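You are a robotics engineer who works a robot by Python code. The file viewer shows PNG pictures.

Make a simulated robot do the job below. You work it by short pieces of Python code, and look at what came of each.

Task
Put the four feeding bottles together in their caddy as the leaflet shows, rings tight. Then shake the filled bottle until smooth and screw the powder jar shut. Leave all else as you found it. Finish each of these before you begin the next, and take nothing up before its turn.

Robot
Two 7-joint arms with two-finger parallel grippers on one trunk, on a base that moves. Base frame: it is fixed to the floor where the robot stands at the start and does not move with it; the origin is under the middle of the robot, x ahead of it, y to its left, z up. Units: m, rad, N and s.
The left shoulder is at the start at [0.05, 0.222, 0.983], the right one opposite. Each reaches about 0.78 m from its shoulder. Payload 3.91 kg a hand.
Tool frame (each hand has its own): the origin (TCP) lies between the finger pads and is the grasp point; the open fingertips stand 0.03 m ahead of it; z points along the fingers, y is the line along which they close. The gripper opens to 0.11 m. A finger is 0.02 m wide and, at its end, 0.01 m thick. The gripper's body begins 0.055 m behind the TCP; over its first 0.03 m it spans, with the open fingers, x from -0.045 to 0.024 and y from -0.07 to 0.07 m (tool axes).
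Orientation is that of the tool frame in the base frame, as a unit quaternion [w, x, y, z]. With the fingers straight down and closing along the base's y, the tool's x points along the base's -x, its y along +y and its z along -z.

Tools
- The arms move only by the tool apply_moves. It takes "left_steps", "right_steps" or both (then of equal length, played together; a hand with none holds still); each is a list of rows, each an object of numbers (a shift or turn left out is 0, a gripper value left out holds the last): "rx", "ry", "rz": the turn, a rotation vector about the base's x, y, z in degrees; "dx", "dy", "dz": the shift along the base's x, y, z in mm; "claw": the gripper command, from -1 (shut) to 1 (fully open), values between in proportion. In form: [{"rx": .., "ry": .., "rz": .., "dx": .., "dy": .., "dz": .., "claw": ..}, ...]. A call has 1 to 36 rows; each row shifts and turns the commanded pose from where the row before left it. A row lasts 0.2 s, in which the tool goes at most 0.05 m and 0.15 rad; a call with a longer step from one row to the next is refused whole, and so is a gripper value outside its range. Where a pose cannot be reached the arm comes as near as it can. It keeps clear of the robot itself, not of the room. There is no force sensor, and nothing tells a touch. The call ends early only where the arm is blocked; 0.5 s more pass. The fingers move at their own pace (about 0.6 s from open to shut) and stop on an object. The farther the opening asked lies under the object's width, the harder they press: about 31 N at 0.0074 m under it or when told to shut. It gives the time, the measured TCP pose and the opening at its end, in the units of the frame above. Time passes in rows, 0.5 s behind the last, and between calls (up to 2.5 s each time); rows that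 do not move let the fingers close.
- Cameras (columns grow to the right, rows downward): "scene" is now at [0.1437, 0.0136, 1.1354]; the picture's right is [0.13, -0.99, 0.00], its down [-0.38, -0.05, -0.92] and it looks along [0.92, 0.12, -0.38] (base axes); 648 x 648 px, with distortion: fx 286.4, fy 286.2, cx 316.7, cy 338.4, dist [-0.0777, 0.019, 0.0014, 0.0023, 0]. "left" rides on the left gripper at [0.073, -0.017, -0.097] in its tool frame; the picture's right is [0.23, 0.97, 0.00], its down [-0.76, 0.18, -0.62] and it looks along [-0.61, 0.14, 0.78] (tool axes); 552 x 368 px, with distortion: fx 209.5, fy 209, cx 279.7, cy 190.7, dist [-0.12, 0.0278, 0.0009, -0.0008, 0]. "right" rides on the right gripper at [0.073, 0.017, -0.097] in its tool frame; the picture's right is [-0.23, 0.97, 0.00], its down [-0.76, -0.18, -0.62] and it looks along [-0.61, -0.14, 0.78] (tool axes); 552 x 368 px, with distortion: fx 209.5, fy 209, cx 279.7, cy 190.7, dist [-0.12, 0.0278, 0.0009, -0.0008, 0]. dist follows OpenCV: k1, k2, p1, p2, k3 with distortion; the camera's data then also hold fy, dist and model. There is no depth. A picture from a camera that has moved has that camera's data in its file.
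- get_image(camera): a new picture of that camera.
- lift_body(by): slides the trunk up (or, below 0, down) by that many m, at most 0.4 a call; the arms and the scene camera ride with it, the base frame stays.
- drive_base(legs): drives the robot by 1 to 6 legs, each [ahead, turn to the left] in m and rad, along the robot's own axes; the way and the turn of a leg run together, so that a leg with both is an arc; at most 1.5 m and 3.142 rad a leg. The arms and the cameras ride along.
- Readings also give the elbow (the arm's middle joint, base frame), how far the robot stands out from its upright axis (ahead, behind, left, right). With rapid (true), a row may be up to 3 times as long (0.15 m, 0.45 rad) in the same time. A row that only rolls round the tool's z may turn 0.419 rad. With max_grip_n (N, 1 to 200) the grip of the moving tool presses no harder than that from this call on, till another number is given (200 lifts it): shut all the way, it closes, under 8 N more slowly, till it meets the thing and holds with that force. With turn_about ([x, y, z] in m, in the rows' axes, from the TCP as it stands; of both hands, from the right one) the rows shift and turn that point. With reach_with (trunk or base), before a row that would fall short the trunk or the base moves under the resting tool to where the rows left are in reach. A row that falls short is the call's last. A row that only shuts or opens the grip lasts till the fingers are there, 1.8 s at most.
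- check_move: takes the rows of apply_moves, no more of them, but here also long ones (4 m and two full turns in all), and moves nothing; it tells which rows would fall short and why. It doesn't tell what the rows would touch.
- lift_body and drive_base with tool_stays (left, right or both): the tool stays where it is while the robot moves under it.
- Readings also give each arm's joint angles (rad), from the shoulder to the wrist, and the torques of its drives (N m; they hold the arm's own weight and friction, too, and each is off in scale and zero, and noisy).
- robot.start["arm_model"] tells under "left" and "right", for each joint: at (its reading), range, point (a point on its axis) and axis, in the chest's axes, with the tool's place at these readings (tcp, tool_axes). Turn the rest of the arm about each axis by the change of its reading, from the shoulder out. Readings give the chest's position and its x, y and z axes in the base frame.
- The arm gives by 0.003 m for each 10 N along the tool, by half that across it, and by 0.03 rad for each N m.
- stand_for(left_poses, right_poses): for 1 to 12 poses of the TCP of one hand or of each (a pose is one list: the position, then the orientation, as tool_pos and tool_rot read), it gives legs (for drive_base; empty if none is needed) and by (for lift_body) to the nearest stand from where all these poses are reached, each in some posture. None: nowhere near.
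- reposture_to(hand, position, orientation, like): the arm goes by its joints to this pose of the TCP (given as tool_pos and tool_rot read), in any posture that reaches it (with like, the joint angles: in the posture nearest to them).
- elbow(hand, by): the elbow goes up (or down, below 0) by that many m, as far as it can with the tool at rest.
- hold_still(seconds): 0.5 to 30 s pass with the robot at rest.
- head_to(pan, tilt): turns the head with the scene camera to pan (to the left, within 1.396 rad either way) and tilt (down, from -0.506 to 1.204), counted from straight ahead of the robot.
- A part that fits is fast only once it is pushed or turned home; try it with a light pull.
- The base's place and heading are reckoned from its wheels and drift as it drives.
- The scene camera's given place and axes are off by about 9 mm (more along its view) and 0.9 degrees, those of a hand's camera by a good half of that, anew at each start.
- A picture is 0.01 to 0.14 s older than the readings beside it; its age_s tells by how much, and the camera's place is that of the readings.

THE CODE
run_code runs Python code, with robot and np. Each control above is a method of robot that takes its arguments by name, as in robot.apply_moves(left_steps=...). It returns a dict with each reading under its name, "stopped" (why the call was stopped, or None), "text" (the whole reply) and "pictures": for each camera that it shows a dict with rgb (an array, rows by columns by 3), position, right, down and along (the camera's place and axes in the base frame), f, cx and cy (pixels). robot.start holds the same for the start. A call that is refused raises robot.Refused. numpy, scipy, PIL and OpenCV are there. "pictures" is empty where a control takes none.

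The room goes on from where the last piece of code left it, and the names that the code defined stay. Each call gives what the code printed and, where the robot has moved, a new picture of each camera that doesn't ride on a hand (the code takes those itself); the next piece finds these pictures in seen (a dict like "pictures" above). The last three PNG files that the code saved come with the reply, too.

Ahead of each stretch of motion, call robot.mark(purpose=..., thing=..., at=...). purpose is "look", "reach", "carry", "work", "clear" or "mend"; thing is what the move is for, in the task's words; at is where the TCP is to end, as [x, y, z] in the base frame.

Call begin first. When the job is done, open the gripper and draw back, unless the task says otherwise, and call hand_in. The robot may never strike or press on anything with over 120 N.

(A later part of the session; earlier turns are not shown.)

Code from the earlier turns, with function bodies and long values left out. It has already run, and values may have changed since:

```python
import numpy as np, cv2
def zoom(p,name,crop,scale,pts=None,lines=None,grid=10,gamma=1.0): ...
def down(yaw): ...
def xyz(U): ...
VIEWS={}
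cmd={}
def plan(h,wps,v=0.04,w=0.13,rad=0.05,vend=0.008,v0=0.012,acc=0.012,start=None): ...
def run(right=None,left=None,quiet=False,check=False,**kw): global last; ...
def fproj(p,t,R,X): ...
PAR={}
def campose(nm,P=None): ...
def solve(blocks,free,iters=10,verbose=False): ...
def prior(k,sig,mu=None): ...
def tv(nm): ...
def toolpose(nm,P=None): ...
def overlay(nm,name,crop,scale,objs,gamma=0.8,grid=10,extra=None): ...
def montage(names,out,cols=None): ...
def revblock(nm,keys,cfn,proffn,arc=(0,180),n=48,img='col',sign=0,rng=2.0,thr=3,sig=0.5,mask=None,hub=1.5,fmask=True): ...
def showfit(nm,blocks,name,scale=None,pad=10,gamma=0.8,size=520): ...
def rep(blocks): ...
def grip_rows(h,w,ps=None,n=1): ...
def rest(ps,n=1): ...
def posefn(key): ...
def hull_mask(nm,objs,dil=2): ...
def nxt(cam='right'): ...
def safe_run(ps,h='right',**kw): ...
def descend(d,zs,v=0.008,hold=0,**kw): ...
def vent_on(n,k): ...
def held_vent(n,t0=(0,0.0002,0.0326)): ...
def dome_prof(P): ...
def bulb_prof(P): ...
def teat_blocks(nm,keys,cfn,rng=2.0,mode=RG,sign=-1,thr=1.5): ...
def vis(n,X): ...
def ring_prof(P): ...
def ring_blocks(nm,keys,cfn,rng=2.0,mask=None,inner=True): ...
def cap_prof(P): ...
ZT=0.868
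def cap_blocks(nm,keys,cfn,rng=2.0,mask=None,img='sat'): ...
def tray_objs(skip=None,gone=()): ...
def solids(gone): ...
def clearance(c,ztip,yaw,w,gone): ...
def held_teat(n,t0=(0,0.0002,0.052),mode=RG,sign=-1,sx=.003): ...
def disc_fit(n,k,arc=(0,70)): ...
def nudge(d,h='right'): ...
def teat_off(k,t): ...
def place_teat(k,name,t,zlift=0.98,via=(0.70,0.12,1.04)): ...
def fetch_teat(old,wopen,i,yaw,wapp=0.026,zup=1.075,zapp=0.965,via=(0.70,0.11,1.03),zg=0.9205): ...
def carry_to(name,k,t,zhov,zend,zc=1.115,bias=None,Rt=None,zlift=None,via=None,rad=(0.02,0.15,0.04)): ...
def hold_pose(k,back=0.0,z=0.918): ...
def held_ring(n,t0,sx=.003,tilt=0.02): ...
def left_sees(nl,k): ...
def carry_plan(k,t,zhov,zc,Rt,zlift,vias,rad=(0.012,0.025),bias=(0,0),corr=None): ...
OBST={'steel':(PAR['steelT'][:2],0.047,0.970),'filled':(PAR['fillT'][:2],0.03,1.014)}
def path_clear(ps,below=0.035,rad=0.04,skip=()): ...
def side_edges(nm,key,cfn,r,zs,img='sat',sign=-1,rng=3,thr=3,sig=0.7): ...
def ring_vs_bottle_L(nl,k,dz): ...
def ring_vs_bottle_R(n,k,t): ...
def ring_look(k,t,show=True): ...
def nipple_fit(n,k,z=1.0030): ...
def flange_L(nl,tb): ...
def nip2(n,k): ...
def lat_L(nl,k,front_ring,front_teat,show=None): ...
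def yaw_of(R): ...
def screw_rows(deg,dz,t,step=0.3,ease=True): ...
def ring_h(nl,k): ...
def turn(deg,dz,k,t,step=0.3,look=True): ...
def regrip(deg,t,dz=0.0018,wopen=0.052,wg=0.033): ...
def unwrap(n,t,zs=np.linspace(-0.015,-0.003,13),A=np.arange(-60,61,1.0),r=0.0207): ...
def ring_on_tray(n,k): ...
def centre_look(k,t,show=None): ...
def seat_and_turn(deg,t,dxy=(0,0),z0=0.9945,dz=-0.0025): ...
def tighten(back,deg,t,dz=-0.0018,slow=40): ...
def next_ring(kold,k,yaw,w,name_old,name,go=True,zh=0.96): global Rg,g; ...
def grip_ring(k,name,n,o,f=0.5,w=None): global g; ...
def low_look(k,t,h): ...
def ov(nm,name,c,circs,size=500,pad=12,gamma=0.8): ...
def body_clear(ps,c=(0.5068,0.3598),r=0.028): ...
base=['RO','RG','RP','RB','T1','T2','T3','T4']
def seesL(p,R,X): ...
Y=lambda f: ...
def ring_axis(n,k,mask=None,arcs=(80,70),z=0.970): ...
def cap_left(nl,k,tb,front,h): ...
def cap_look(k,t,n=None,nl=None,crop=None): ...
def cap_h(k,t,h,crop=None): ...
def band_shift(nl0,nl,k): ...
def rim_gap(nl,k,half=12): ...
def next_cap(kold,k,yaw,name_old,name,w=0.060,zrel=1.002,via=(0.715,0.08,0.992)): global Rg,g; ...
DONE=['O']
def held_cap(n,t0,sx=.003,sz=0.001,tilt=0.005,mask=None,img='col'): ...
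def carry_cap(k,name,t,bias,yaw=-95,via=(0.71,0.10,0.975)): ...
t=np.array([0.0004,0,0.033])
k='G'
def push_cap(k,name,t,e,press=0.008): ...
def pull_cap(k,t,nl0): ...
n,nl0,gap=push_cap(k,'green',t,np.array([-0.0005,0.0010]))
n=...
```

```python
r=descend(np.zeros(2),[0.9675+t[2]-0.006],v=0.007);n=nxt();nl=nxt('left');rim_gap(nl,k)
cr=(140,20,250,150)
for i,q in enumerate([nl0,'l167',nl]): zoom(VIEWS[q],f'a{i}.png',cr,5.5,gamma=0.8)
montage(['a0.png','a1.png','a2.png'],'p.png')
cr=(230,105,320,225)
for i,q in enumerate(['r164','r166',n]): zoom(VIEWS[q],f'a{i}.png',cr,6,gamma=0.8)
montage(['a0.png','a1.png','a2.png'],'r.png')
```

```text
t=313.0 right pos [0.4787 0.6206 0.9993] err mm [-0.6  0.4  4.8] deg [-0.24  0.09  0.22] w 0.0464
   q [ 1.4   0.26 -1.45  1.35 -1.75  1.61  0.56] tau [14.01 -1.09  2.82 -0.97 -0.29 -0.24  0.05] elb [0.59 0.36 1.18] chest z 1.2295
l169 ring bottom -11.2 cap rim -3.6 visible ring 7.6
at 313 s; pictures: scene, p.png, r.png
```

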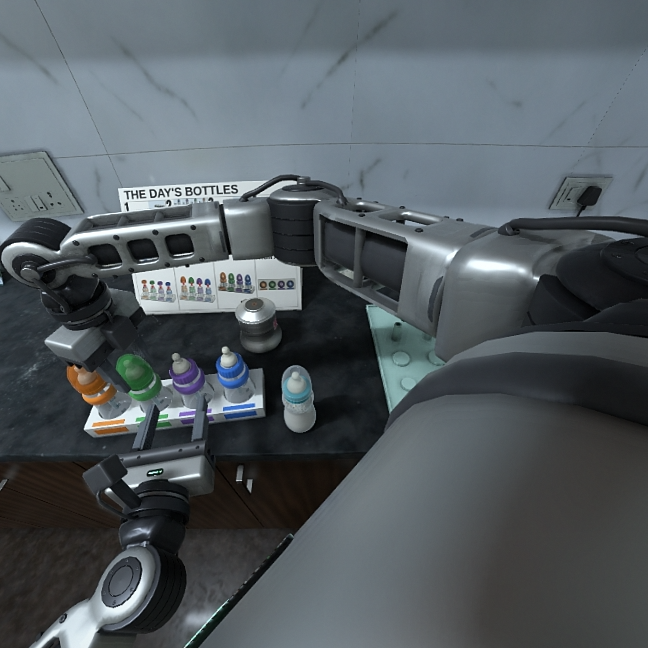

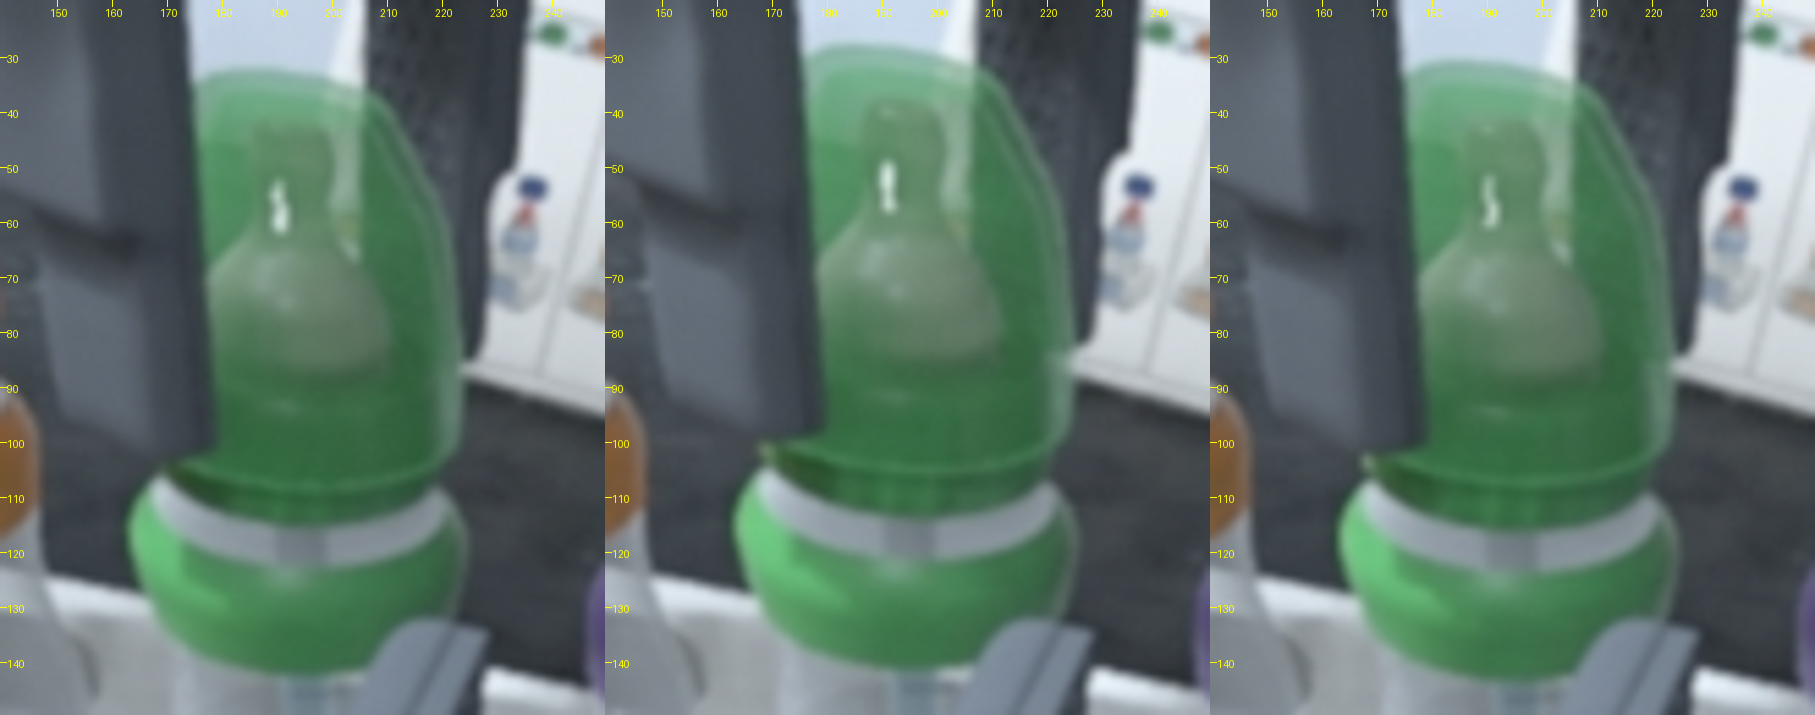

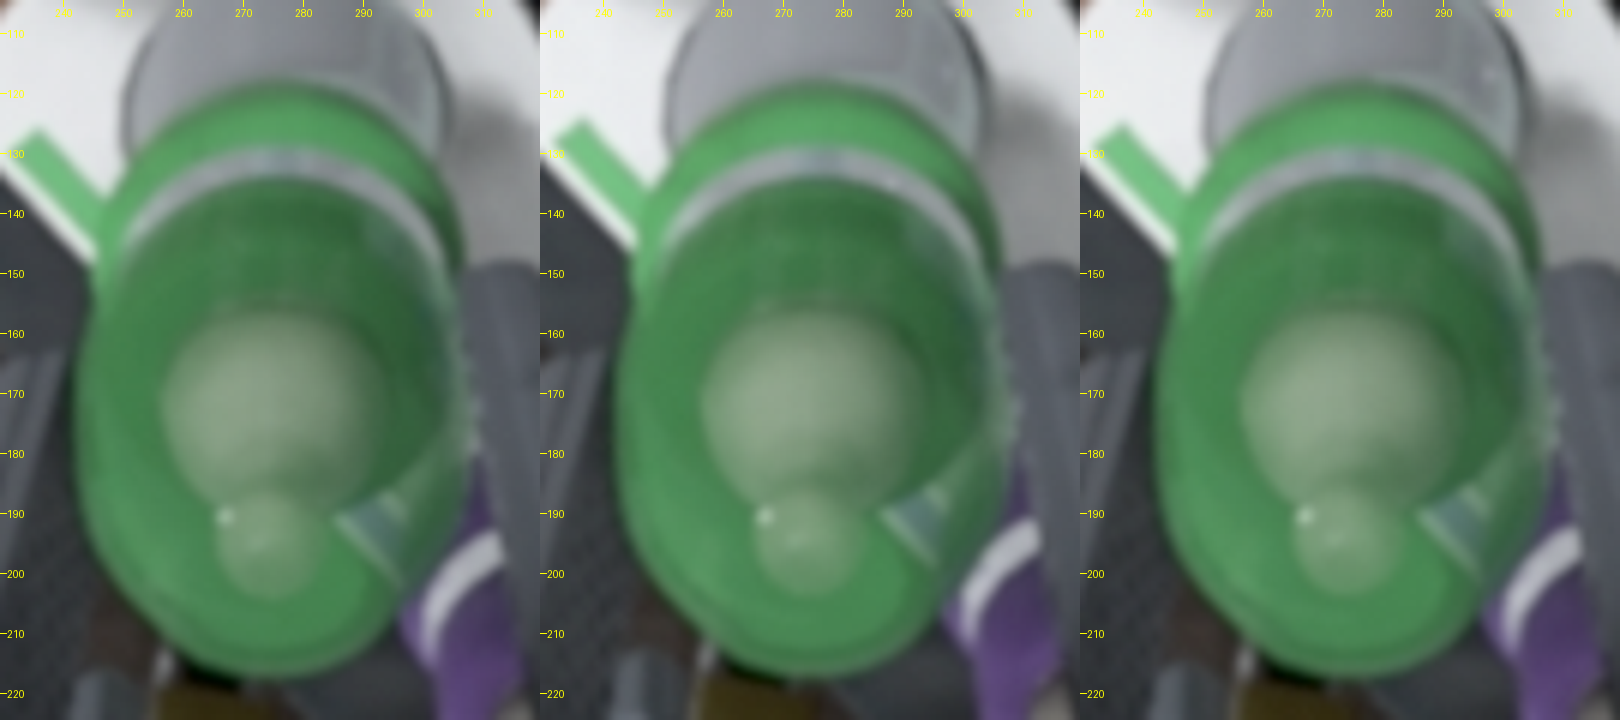

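```python
DONE=['O','G'];OBST['BG']=(OBST['BG'][0],0.024,1.014)
k='P';yaw=-60;w=0.058
Rg=down(np.radians(yaw));g=np.r_[PAR['C'+k],0.904];c=cmd['right'][0];R0=cmd['right'][1];y0=np.degrees(yaw_of(R0))
p0=[[np.r_[c[:2],1.0005],R0,cmd['right'][2]],[np.r_[c[:2],1.0005],R0,0.060]];Y=lambda f:down(np.radians(y0+(yaw-y0)*f))
pp=plan('right',[(np.r_[c[:2],1.078],None,0.060),(xyz([0.69,0.27,1.075]),Y(0.45),w),(xyz([0.725,0.08,0.992]),Y(0.8),w),(np.r_[g[:2],0.962],Rg,w)],v=0.045,rad=[0.022,0.15,0.1],start=p0[-1])
print(len(pp),path_clear(pp,below=0.03,skip=['BG','CO','CG']))
r=run(right=p0+pp,check=True);assert 'every row' in r['text']
robot.mark(purpose="clear",thing="green cap",at=[float(c[0]),float(c[1]),1.078]);r=run(right=p0,quiet=True)
robot.mark(purpose="reach",thing="purple cap",at=[float(v) for v in g]);r=run(right=pp)
n=nxt();nl=nxt('left');rim_gap(nl,'G');rim_gap(nl,'O')
overlay(n,'r.png',(176,50,376,250),4.5,[(np.r_[PAR['C'+j],ZT],[(0.0236,0),(0.0207,0.0274),(0.0111,0.0438)]) for j in 'BP']+[(np.r_[PAR[f'V{i}'],0.912],[(0.008,0)]) for i in(2,3,4)])
```

```text
21 {'BO': 11, 'BP': 13, 'CP': 17, 'CB': 17, 'Q3': 20}
23 rows: every row is in reach
t=318.5 right pos [0.7613 0.0094 0.9617] err mm [-1.  -1.6 -0.3] deg [-0.36  0.07 -0.  ] w 0.0578
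   q [ 1.2   2.11 -1.7   1.72 -1.44  1.11 -1.55] tau [ 1.73  4.85  6.69 -1.62 -0.11  0.12  0.19] elb [ 0.53 -0.1   1.28] chest z 1.2313
l171 ring bottom -11.4 cap rim -4.0 visible ring 7.4
l171 ring bottom -11.4 cap rim -3.8 visible ring 7.6
at 319 s; pictures: scene, r.png
```

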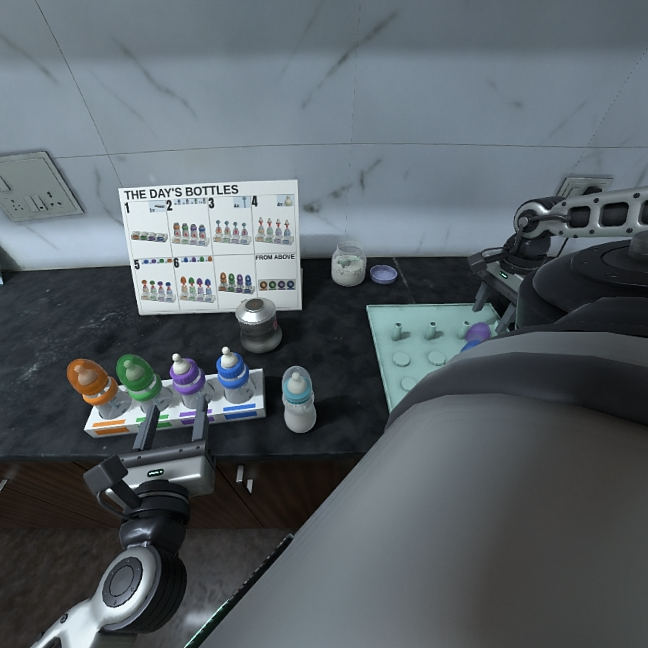

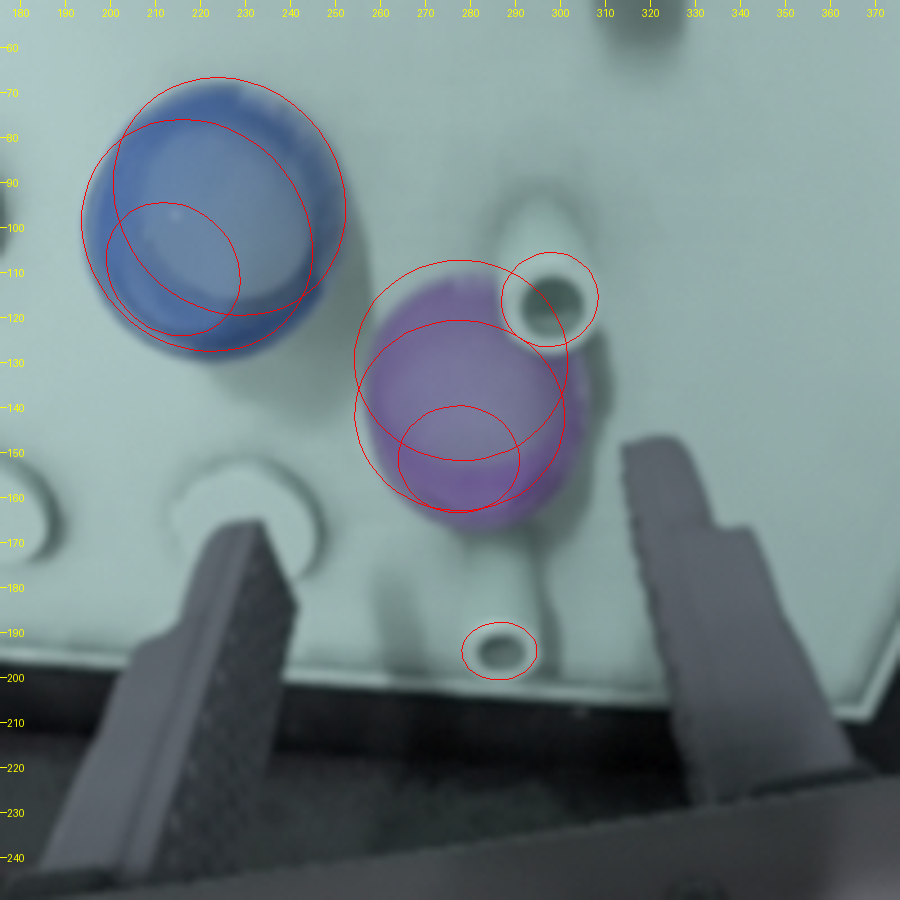

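```python
def cap_on_tray(n,k,mask=None):
    PAR['o']=np.r_[PAR['C'+k],ZT,0,0];c0=PAR['o'].copy()
    for it in range(5):
        Bk=[revblock(n,['o'],posefn('o'),cap_prof,arc=(0,180),n=72,img='sat',sign=-1,rng=5.0 if it<2 else 2,thr=3,mask=mask)]
        solve(Bk+[prior('o',[.004,.004,.0002,1e-4,1e-4],c0)],['o'],3)
    rep(Bk);print(k,'cap vs map',(PAR['o'][:3]-c0[:3])*1000);return PAR['o'][:3].copy(),Bk
oB,Bk=cap_on_tray(n,'B')
m=hull_mask(n,[(np.r_[PAR['V3'],0.912],[(0.009,0),(0.009,-0.04)])],2)
oP,Bk=cap_on_tray(n,'P',m);showfit(n,Bk,'r.png')
x,R=toolpose(n);print('tool',x,'cap from tool',(oP-x)[:2]*1000,'gap to post',np.linalg.norm(oP[:2]-PAR['V3'])-0.0238-0.008)
PAR['CP']=oP[:2]+(PAR['CB']-oB[:2])*0.5
for y in(-72,-68,-64,-60,-56): print(y,clearance(PAR['CP'],0.874,np.radians(y),0.058,base+['CO','CG','CP']))
```

```text
r170 72 rms 0.53 mean -0.24 | 
B cap vs map [ 0.8888 -0.9992  0.1912]
r170 47 rms 0.45 mean 0.26 | 
P cap vs map [ 4.9973 -0.3701 -0.1444]
tool [0.7616 0.0096 0.961 ] cap from tool [5.7133 0.9937] gap to post 0.0019557881920979486
-72 (np.float64(0.005794288913693612), 'CB')
-68 (np.float64(0.008197757895871984), 'CB')
-64 (np.float64(0.010758256885492767), 'CB')
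-60 (np.float64(0.013066249042518985), 'Q3')
-56 (np.float64(0.010963016192452485), 'Q3')
at 319 s; pictures: r.png
```

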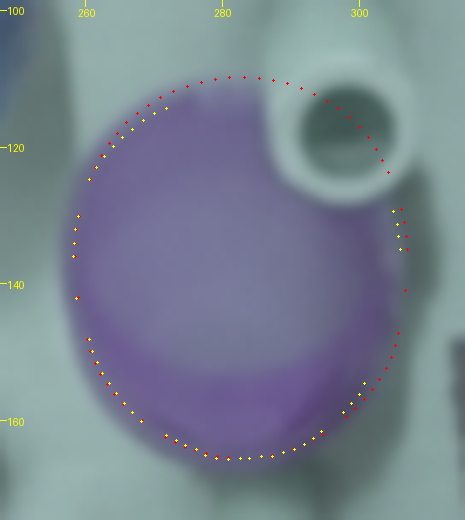

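```python
def cap_on_tray2(n,k,mask=None):
    PAR['o']=np.r_[PAR['C'+k],ZT,0,0];c0=PAR['o'].copy();PAR['dr']=np.array([0.0005])
    pf=lambda P:cap_prof(P)+P['dr'][0]*np.stack([np.ones(8),np.linspace(0,1,8)],1)
    for it in range(5):
        Bk=[revblock(n,['o','dr'],posefn('o'),pf,arc=(0,180),n=72,img=[0,1,0],sign=1,rng=4.0 if it<2 else 2,thr=3,mask=mask)]
        solve(Bk+[prior('o',[.004,.004,.0001,1e-4,1e-4],c0),prior('dr',[0.001])],['o','dr'],3)
    rep(Bk);print(k,PAR['o'][:3],PAR['dr']);return PAR['o'][:3].copy(),Bk
oB,Bk=cap_on_tray2(n,'B');oP,Bk=cap_on_tray2(n,'P',m);showfit(n,Bk,'fit.png')
g=np.r_[(cmd['right'][0]+(oP-x))[:2]*0.5+0.5*(oP[:2]+PAR['CB']-oB[:2]),0.904];print(g)
ps=rest(plan('right',[(np.r_[g[:2],0.948],None,w),(g,Rg,w)],v=0.03,rad=0.008,vend=0.005),1)
r=safe_run(ps+grip_rows('right',0.037,ps))
n=nxt();t,Bk=held_cap(n,[0.002,0,0.031]);showfit(n,Bk,'r.png',size=600)
```

```text
r170 69 rms 0.49 mean -0.04 | 
B [0.7084 0.0306 0.868 ] [0.0008]
r170 43 rms 0.21 mean -0.01 | 
P [0.7663 0.0091 0.868 ] [0.0006]
[0.7662 0.0103 0.904 ]
t=320.4 right pos [0.7654 0.0091 0.9014] err mm [-0.8 -1.2 -2.6] deg [-0.45  0.13  0.51] w 0.0474
   q [ 1.2   2.   -1.88  1.62 -1.43  0.93 -1.57] tau [ 2.37  4.29  6.14 -1.67 -0.06  0.15  0.12] elb [ 0.56 -0.09  1.26] chest z 1.2318
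r172 [ 0.7651  0.0124  0.8718 -0.0003  0.0019] (array([0.0028, 0.0008, 0.0296]), array([-0.0072, -0.0035, -1.    ]))
r172 53 rms 0.15 mean -0.07 |
at 320 s; pictures: scene, fit.png, r.png
```

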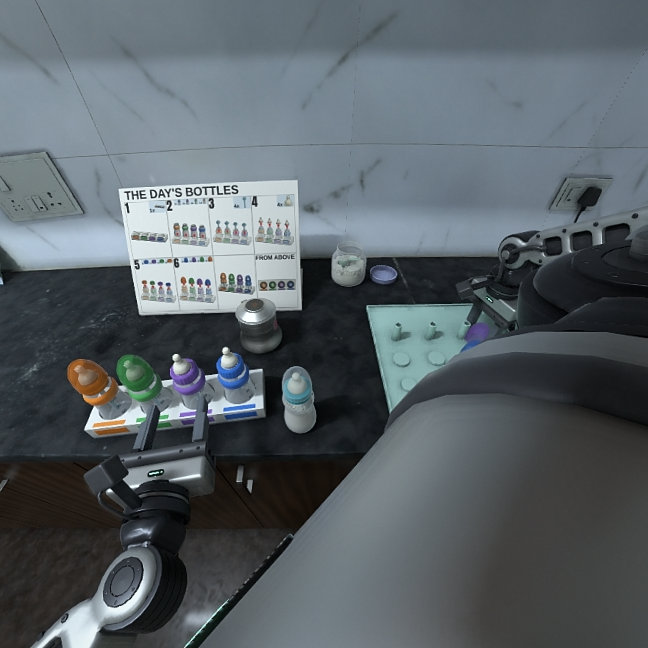

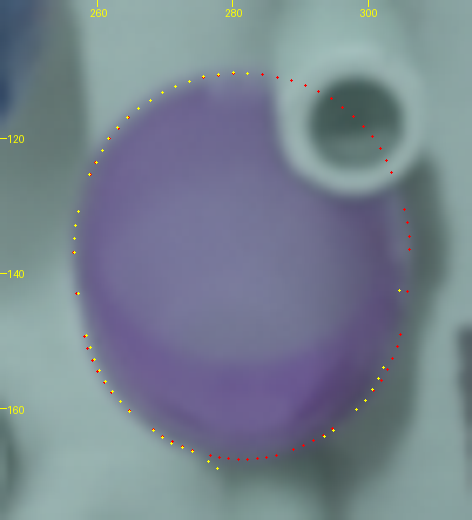

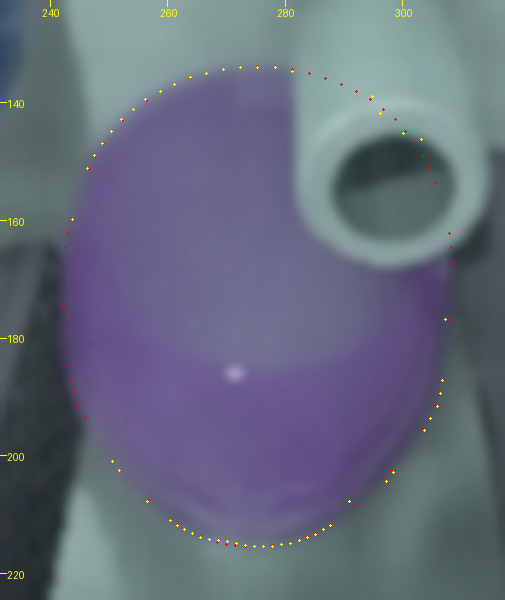

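```python
t=np.array([0.0008,0.0002,0.0328]);k='P';Rt=down(np.radians(-80));g=cmd['right'][0]
tg=np.r_[PAR['BP']-(Rt@t)[:2]+[-0.0002,0.0022],0.9815+t[2]];Y=lambda f:down(np.radians(-60-20*f))
ps=plan('right',[(np.r_[g[:2]+[0,-0.002],0.915],None),(np.r_[g[:2]+[0,-0.003],0.978],None),(xyz([0.72,0.10,0.982]),Y(0.3)),(xyz([0.68,0.27,1.078]),Y(0.65)),(np.r_[tg[:2],1.082],Rt),(tg,Rt)],v=0.045,rad=[0.005,0.014,0.1,0.1,0.022])
for p in ps[:6]: print(p[0])
keep=cmd['right'];cmd['right']=ps[2];print(len(ps),path_clear(ps[3:],skip=['BP','CO','CG','CP']));cmd['right']=keep
r=run(right=ps,check=True);assert 'every row' in r['text']
robot.mark(purpose="carry",thing="purple cap",at=[float(tg[0]),float(tg[1]),float(0.9675+t[2])])
r=safe_run(ps);e,n,nl=cap_look(k,t)
```

```text
[0.7662 0.0085 0.9156]
[0.7662 0.0079 0.939 ]
[0.7653 0.0099 0.9735]
[0.7515 0.05   0.9787]
[0.737  0.0919 0.9794]
[0.7225 0.1338 0.98  ]
21 {'BG': 9, 'BB': 15, 'CB': 24, 'Q3': 27, 'Q4': 27}
21 rows: every row is in reach
t=325.1 right pos [0.5042 0.549  1.0132] err mm [-0.2 -0.3 -1.1] deg [-0.18  0.15  0.07] w 0.0474
   q [ 1.37  0.52 -1.4   1.69 -1.74  1.66  0.38] tau [19.52  0.12  7.51 -0.37 -0.15  0.08  0.04] elb [0.64 0.29 1.18] chest z 1.2322
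r173 31 rms 0.88 mean -0.60 | r173 31 rms 0.35 mean 0.21 | r173 25 rms 0.36 mean 0.25 | 
right: cap->ring [ 0.28  0.05 -9.47] in tool [0.03 0.31 9.47]
l174 31 rms 0.24 mean -0.16 | l174 34 rms 0.42 mean -0.12 | l174 26 rms 1.51 mean 1.02 | l174 8 rms 0.14 mean 0.09 | l174 38 rms 0.30 mean -0.01 | 
left: cap lateral, height, r [-0.43  9.09 23.54] right cam says lateral 0.03
>>> to go [0.22 0.34]
at 325 s; pictures: scene, r.png
```

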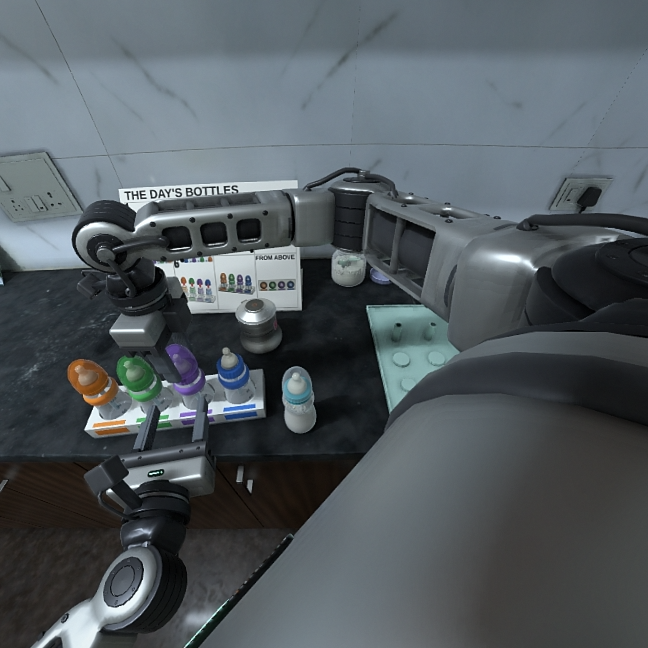

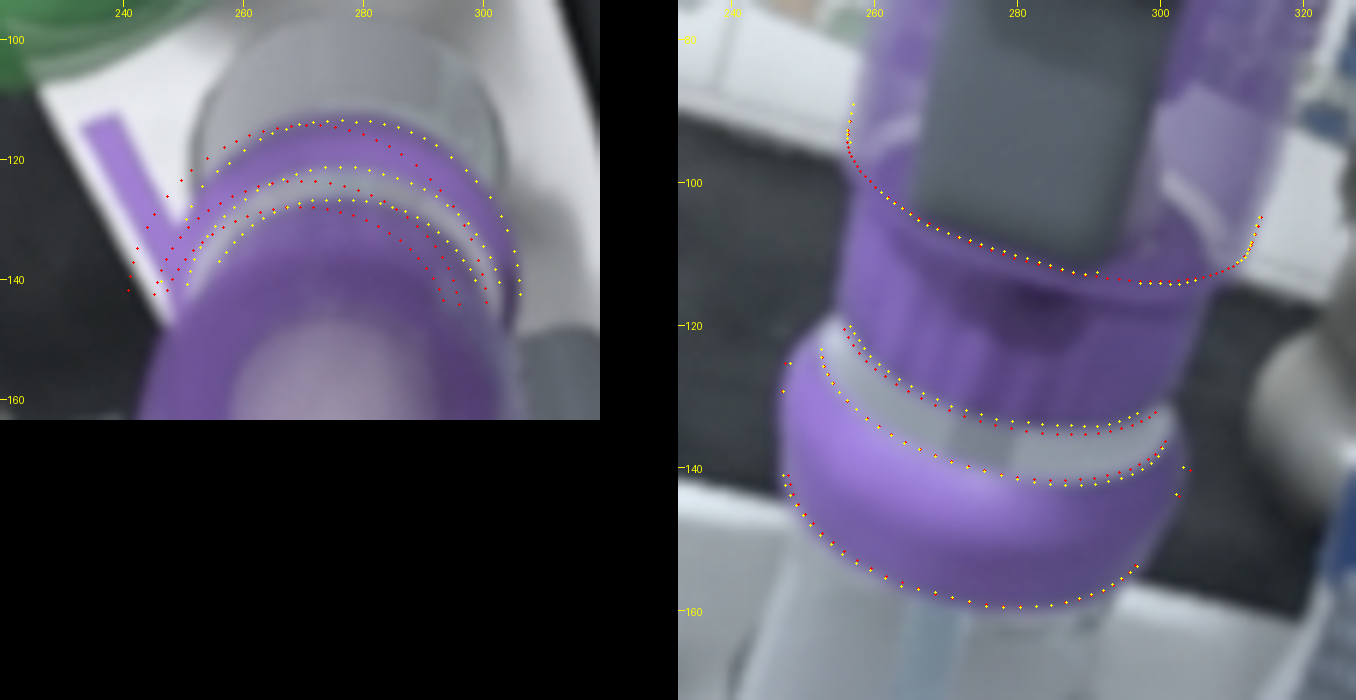

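```python
n,nl0,gap=push_cap(k,'purple',t,np.array([0.0002,0.0004]))
if gap<0.0088: n,nl=pull_cap(k,t,nl0)
```

```text
t=326.7 right pos [0.5026 0.5483 1.0001] err mm [-2.  -1.4  7.8] deg [ 0.41 -0.05  0.23] w 0.0475
   q [ 1.35  0.52 -1.42  1.68 -1.76  1.63  0.37] tau [10.1  -0.39  1.   -1.29 -0.44 -0.2   0.09] elb [0.64 0.29 1.18] chest z 1.2322
l176 32 rms 0.32 mean -0.21 | l176 34 rms 0.34 mean -0.02 | l176 15 rms 1.87 mean 1.27 | l176 8 rms 0.08 mean 0.05 | l176 38 rms 0.30 mean 0.02 | 
left: cap lateral, height over bottle top, r [-0.56 -2.27 24.35]
l176 ring bottom -10.4 cap rim -5.2 visible ring 5.2
t=327.7 right pos [0.5056 0.5489 1.0022] err mm [ 1.  -0.8 -2.3] deg [-0.16 -0.01  0.14] w 0.0475
   q [ 1.35  0.52 -1.41  1.68 -1.75  1.64  0.37] tau [20.72  0.46  7.9  -0.06 -0.1   0.16  0.18] elb [0.64 0.29 1.18] chest z 1.2325
l178 ring bottom -10.2 cap rim -3.6 visible ring 6.6
band moved in the left picture by px [ 2.06 -2.01]
at 328 s; pictures: scene, r.png, p.png
```

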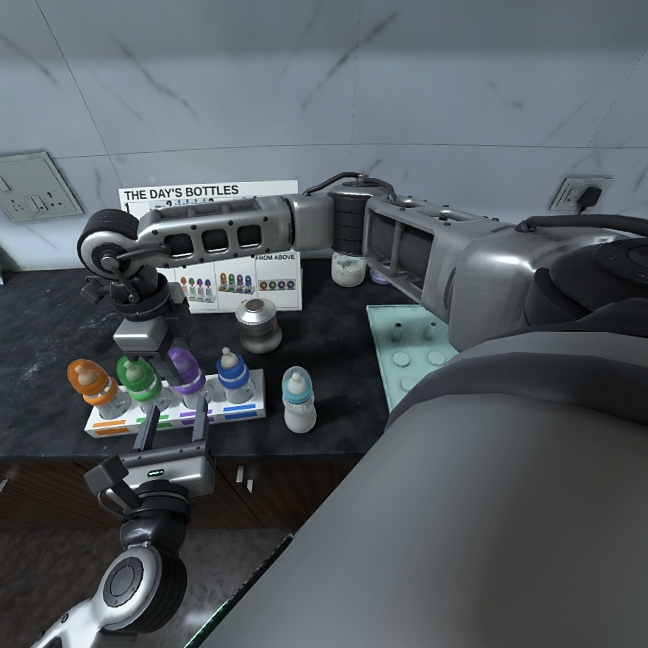

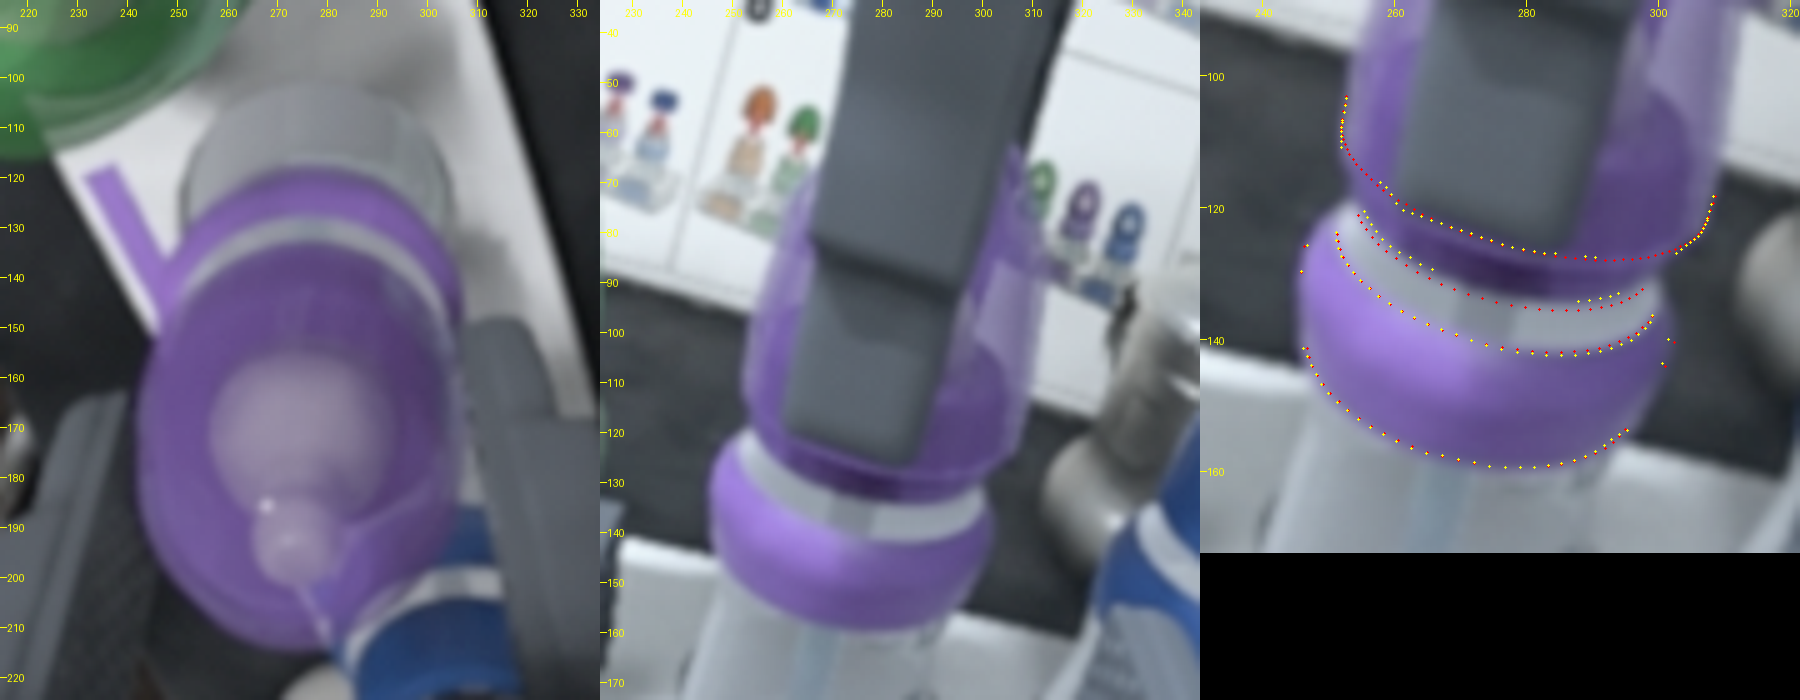

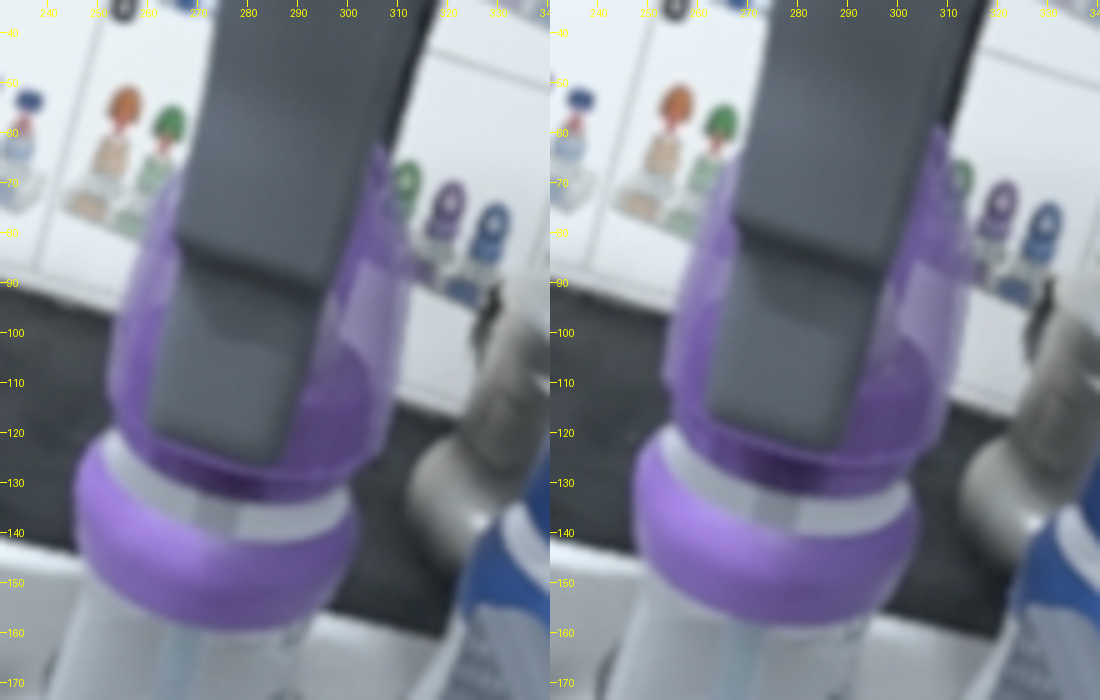

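```python
DONE=['O','G','P'];OBST['BP']=(OBST['BP'][0],0.024,1.014)
print(clearance(PAR['CB'],0.874,np.radians(-110),0.060,base+['CO','CG','CP','CB']))
def next_cap(kold,k,yaw,name_old,name,w=0.060,zrel=1.002,via=(0.715,0.08,0.992)):
    global Rg,g
    Rg=down(np.radians(yaw));g=np.r_[PAR['C'+k],0.9035];c=cmd['right'][0];R0=cmd['right'][1]
    y0=np.degrees(yaw_of(R0));y0=y0-360 if y0>90 else y0
    p0=[[np.r_[c[:2],zrel],R0,cmd['right'][2]],[np.r_[c[:2],zrel],R0,0.060]];Y=lambda f:down(np.radians(y0+(yaw-y0)*f))
    pp=plan('right',[(np.r_[c[:2],1.078],None,0.060),(xyz([0.69,0.27,1.075]),Y(0.45),w),(xyz(via),Y(0.8),w),(np.r_[g[:2],0.972],Rg,w),(g,Rg,w)],v=0.045,rad=[0.022,0.15,0.1,0.02],start=p0[-1],vend=0.005)
    pp=rest(pp,1);print(len(pp),path_clear(pp[:-5],below=0.03,skip=['B'+kold]+['C'+j for j in DONE]))
    r=run(right=p0+pp,check=True);assert 'every row' in r['text']
    robot.mark(purpose="clear",thing=name_old+" cap",at=[float(c[0]),float(c[1]),1.078])
    r=run(right=p0,quiet=True)
    robot.mark(purpose="reach",thing=name+" cap",at=[float(v) for v in g])
    r=run(right=pp+grip_rows('right',0.037,pp))
    n=nxt();nl=nxt('left');rim_gap(nl,kold)
    t,Bk=held_cap(n,[0.002,0,0.030]);showfit(n,Bk,'a.png',size=600);zoom(VIEWS[nl],'b.png',(40,0,460,240),2.5);return t
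tc=next_cap('P','B',-108,'purple','blue',zrel=1.0002,via=(0.705,0.09,0.992));k='B'
```

```text
(np.float64(0.015402124902739815), 'Q3')
22 {'BG': 9, 'BB': 15, 'CB': 20, 'Q3': 23, 'Q2': 31}
24 rows: every row is in reach
t=333.4 right pos [0.7063 0.0299 0.9013] err mm [-1.  -1.6 -2.2] deg [-0.13  0.19  0.18] w 0.0478
   q [ 1.2   2.1  -1.92  1.9  -1.6   0.89 -0.52] tau [ 1.    4.28  5.89 -1.11 -0.04  0.15  0.14] elb [ 0.53 -0.11  1.27] chest z 1.2327
l180 ring bottom -11.2 cap rim -3.8 visible ring 7.4
r179 [ 0.708   0.0335  0.8723 -0.0019 -0.0033] (array([0.003 , 0.0006, 0.0288]), array([-0.0036, -0.005 , -1.    ]))
r179 57 rms 0.17 mean 0.02 |
at 333 s; pictures: scene, a.png, b.png
```

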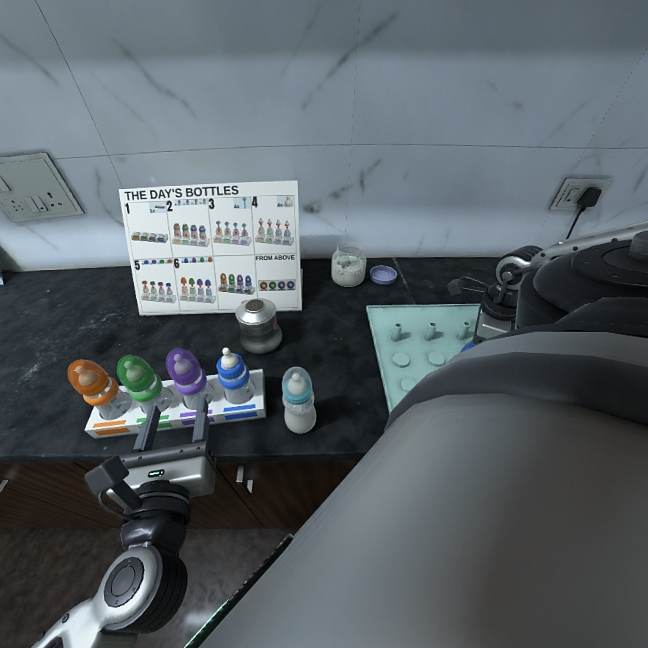

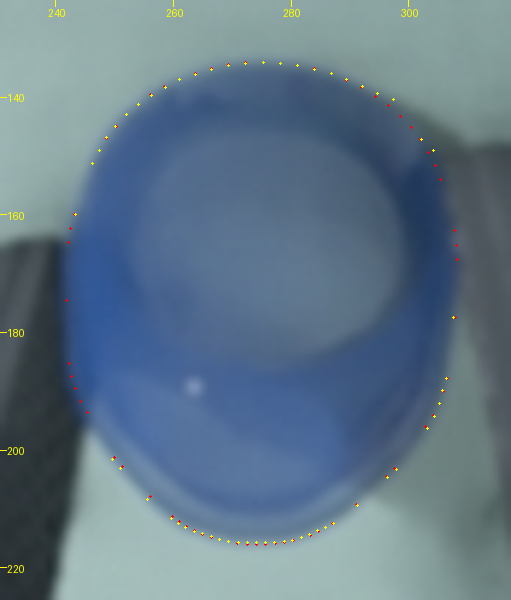

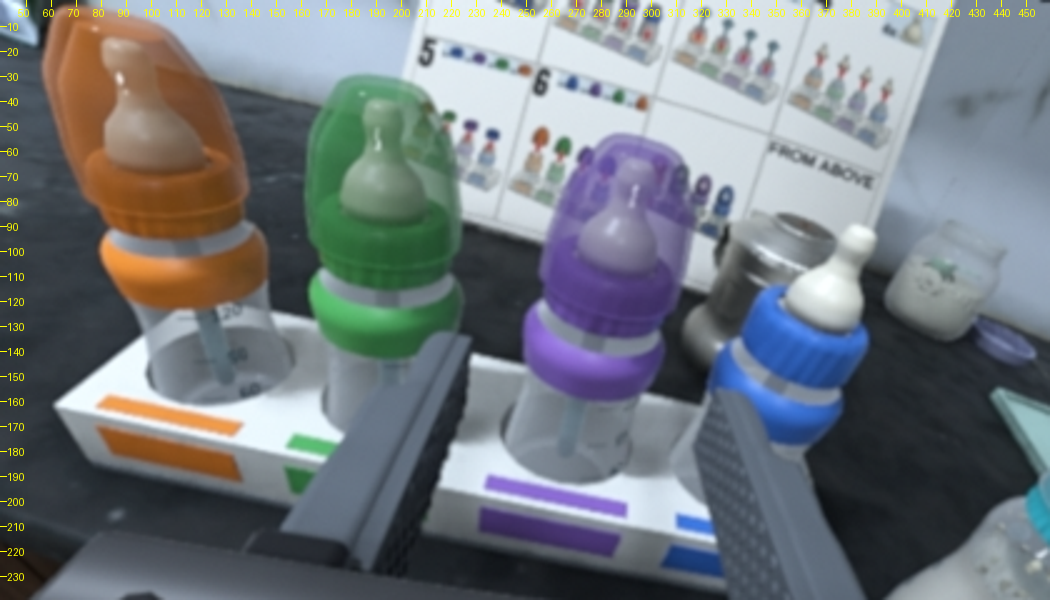

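```python
t=np.array([0.0009,0.0,0.0322]);k='B'
def carry_cap(k,name,t,bias,yaw=-95,via=(0.71,0.10,0.975)):
    ps=carry_plan(k,t,0.9815+t[2],1.082,down(np.radians(yaw)),0.970,[via],corr=(0.69,0.27,1.078),bias=np.array(bias),rad=(0.012,0.022))
    keep=cmd['right'];cmd['right']=ps[2];pc=path_clear(ps[3:],skip=['B'+k]+['C'+j for j in DONE+[k]]);cmd['right']=keep;print(len(ps),pc);assert min(pc.values())>5
    r=run(right=ps,check=True);assert 'every row' in r['text']
    robot.mark(purpose="carry",thing=name+" cap",at=[float(ps[-1][0][0]),float(ps[-1][0][1]),float(0.9675+t[2])])
    r=safe_run(ps);return cap_look(k,t)
e,n,nl=carry_cap(k,'blue',t,(0.0,0.002),yaw=-100,via=(0.70,0.11,0.978))
```

```text
19 {'BP': 11, 'Q3': 22, 'Q2': 24, 'Q1': 27, 'filled': 37}
19 rows: every row is in reach
t=337.6 right pos [0.5297 0.4762 1.011 ] err mm [-1.1 -1.5 -2.7] deg [-0.16  0.01  0.34] w 0.0467
   q [ 1.36  0.78 -1.41  1.96 -1.7   1.64  0.73] tau [17.14  0.97  7.27 -0.34 -0.18  0.07  0.08] elb [0.67 0.22 1.19] chest z 1.2284
r181 31 rms 0.94 mean -0.63 | r181 32 rms 0.40 mean 0.27 | r181 25 rms 0.31 mean 0.21 | 
right: cap->ring [-0.55  0.57 -8.81] in tool [ 0.49 -0.64  8.81]
l182 32 rms 0.37 mean -0.24 | l182 17 rms 0.88 mean -0.56 | l182 28 rms 0.77 mean 0.52 | l182 8 rms 0.09 mean -0.06 | l182 39 rms 0.33 mean 0.04 | 
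left: cap lateral, height, r [-0.45  9.7  24.2 ] right cam says lateral -0.5
>>> to go [-0.55  0.54]
at 338 s; pictures: scene, r.png
```

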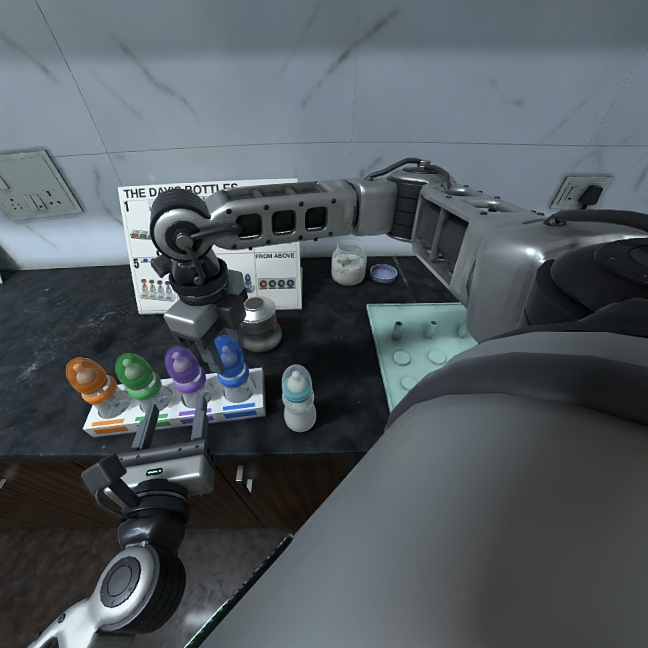

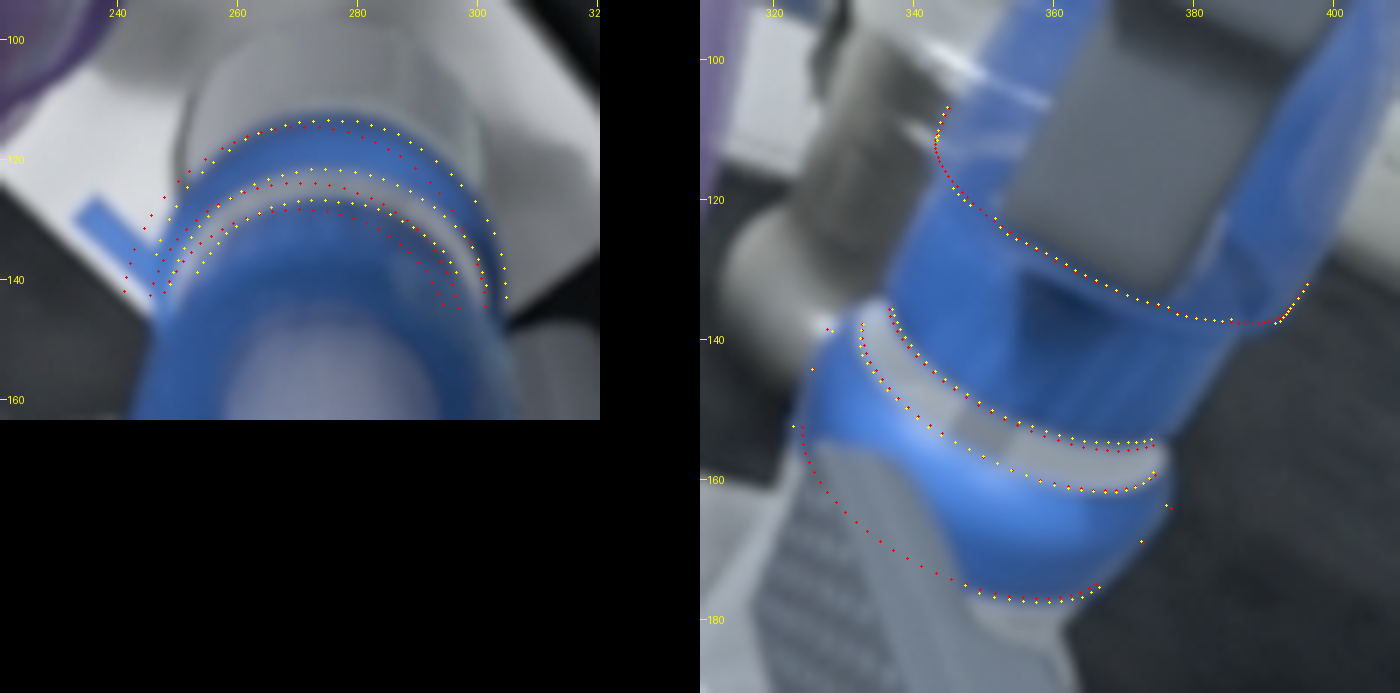

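```python
n,nl0,gap=push_cap(k,'blue',t,np.array([-0.0005,0.0005]))
if gap<0.0088: n,nl=pull_cap(k,t,nl0)
```

```text
t=339.2 right pos [0.5297 0.4778 0.9989] err mm [-0.6 -0.4  7.2] deg [ 0.16 -0.01  0.51] w 0.0467
   q [ 1.34  0.78 -1.42  1.95 -1.73  1.61  0.73] tau [ 8.34 -0.35  0.94 -1.26 -0.56 -0.4   0.11] elb [0.67 0.22 1.18] chest z 1.228
l184 32 rms 0.40 mean -0.27 | l184 19 rms 0.93 mean -0.52 | l184 28 rms 1.12 mean 0.75 | l184 8 rms 0.47 mean -0.32 | l184 48 rms 0.18 mean 0.05 | 
left: cap lateral, height over bottle top, r [ 0.27 -4.06 23.89]
l184 ring bottom -11.2 cap rim -4.8 visible ring 6.4
t=340.2 right pos [0.5289 0.4758 1.0017] err mm [-1.4 -2.4 -2.2] deg [-0.09 -0.07  0.43] w 0.0467
   q [ 1.34  0.78 -1.42  1.96 -1.72  1.62  0.74] tau [18.25  0.95  7.72 -0.22  0.01  0.15  0.05] elb [0.67 0.22 1.18] chest z 1.2278
l186 ring bottom -11.2 cap rim -3.4 visible ring 7.8
band moved in the left picture by px [ 2.51 -0.66]
at 340 s; pictures: scene, r.png, p.png
```

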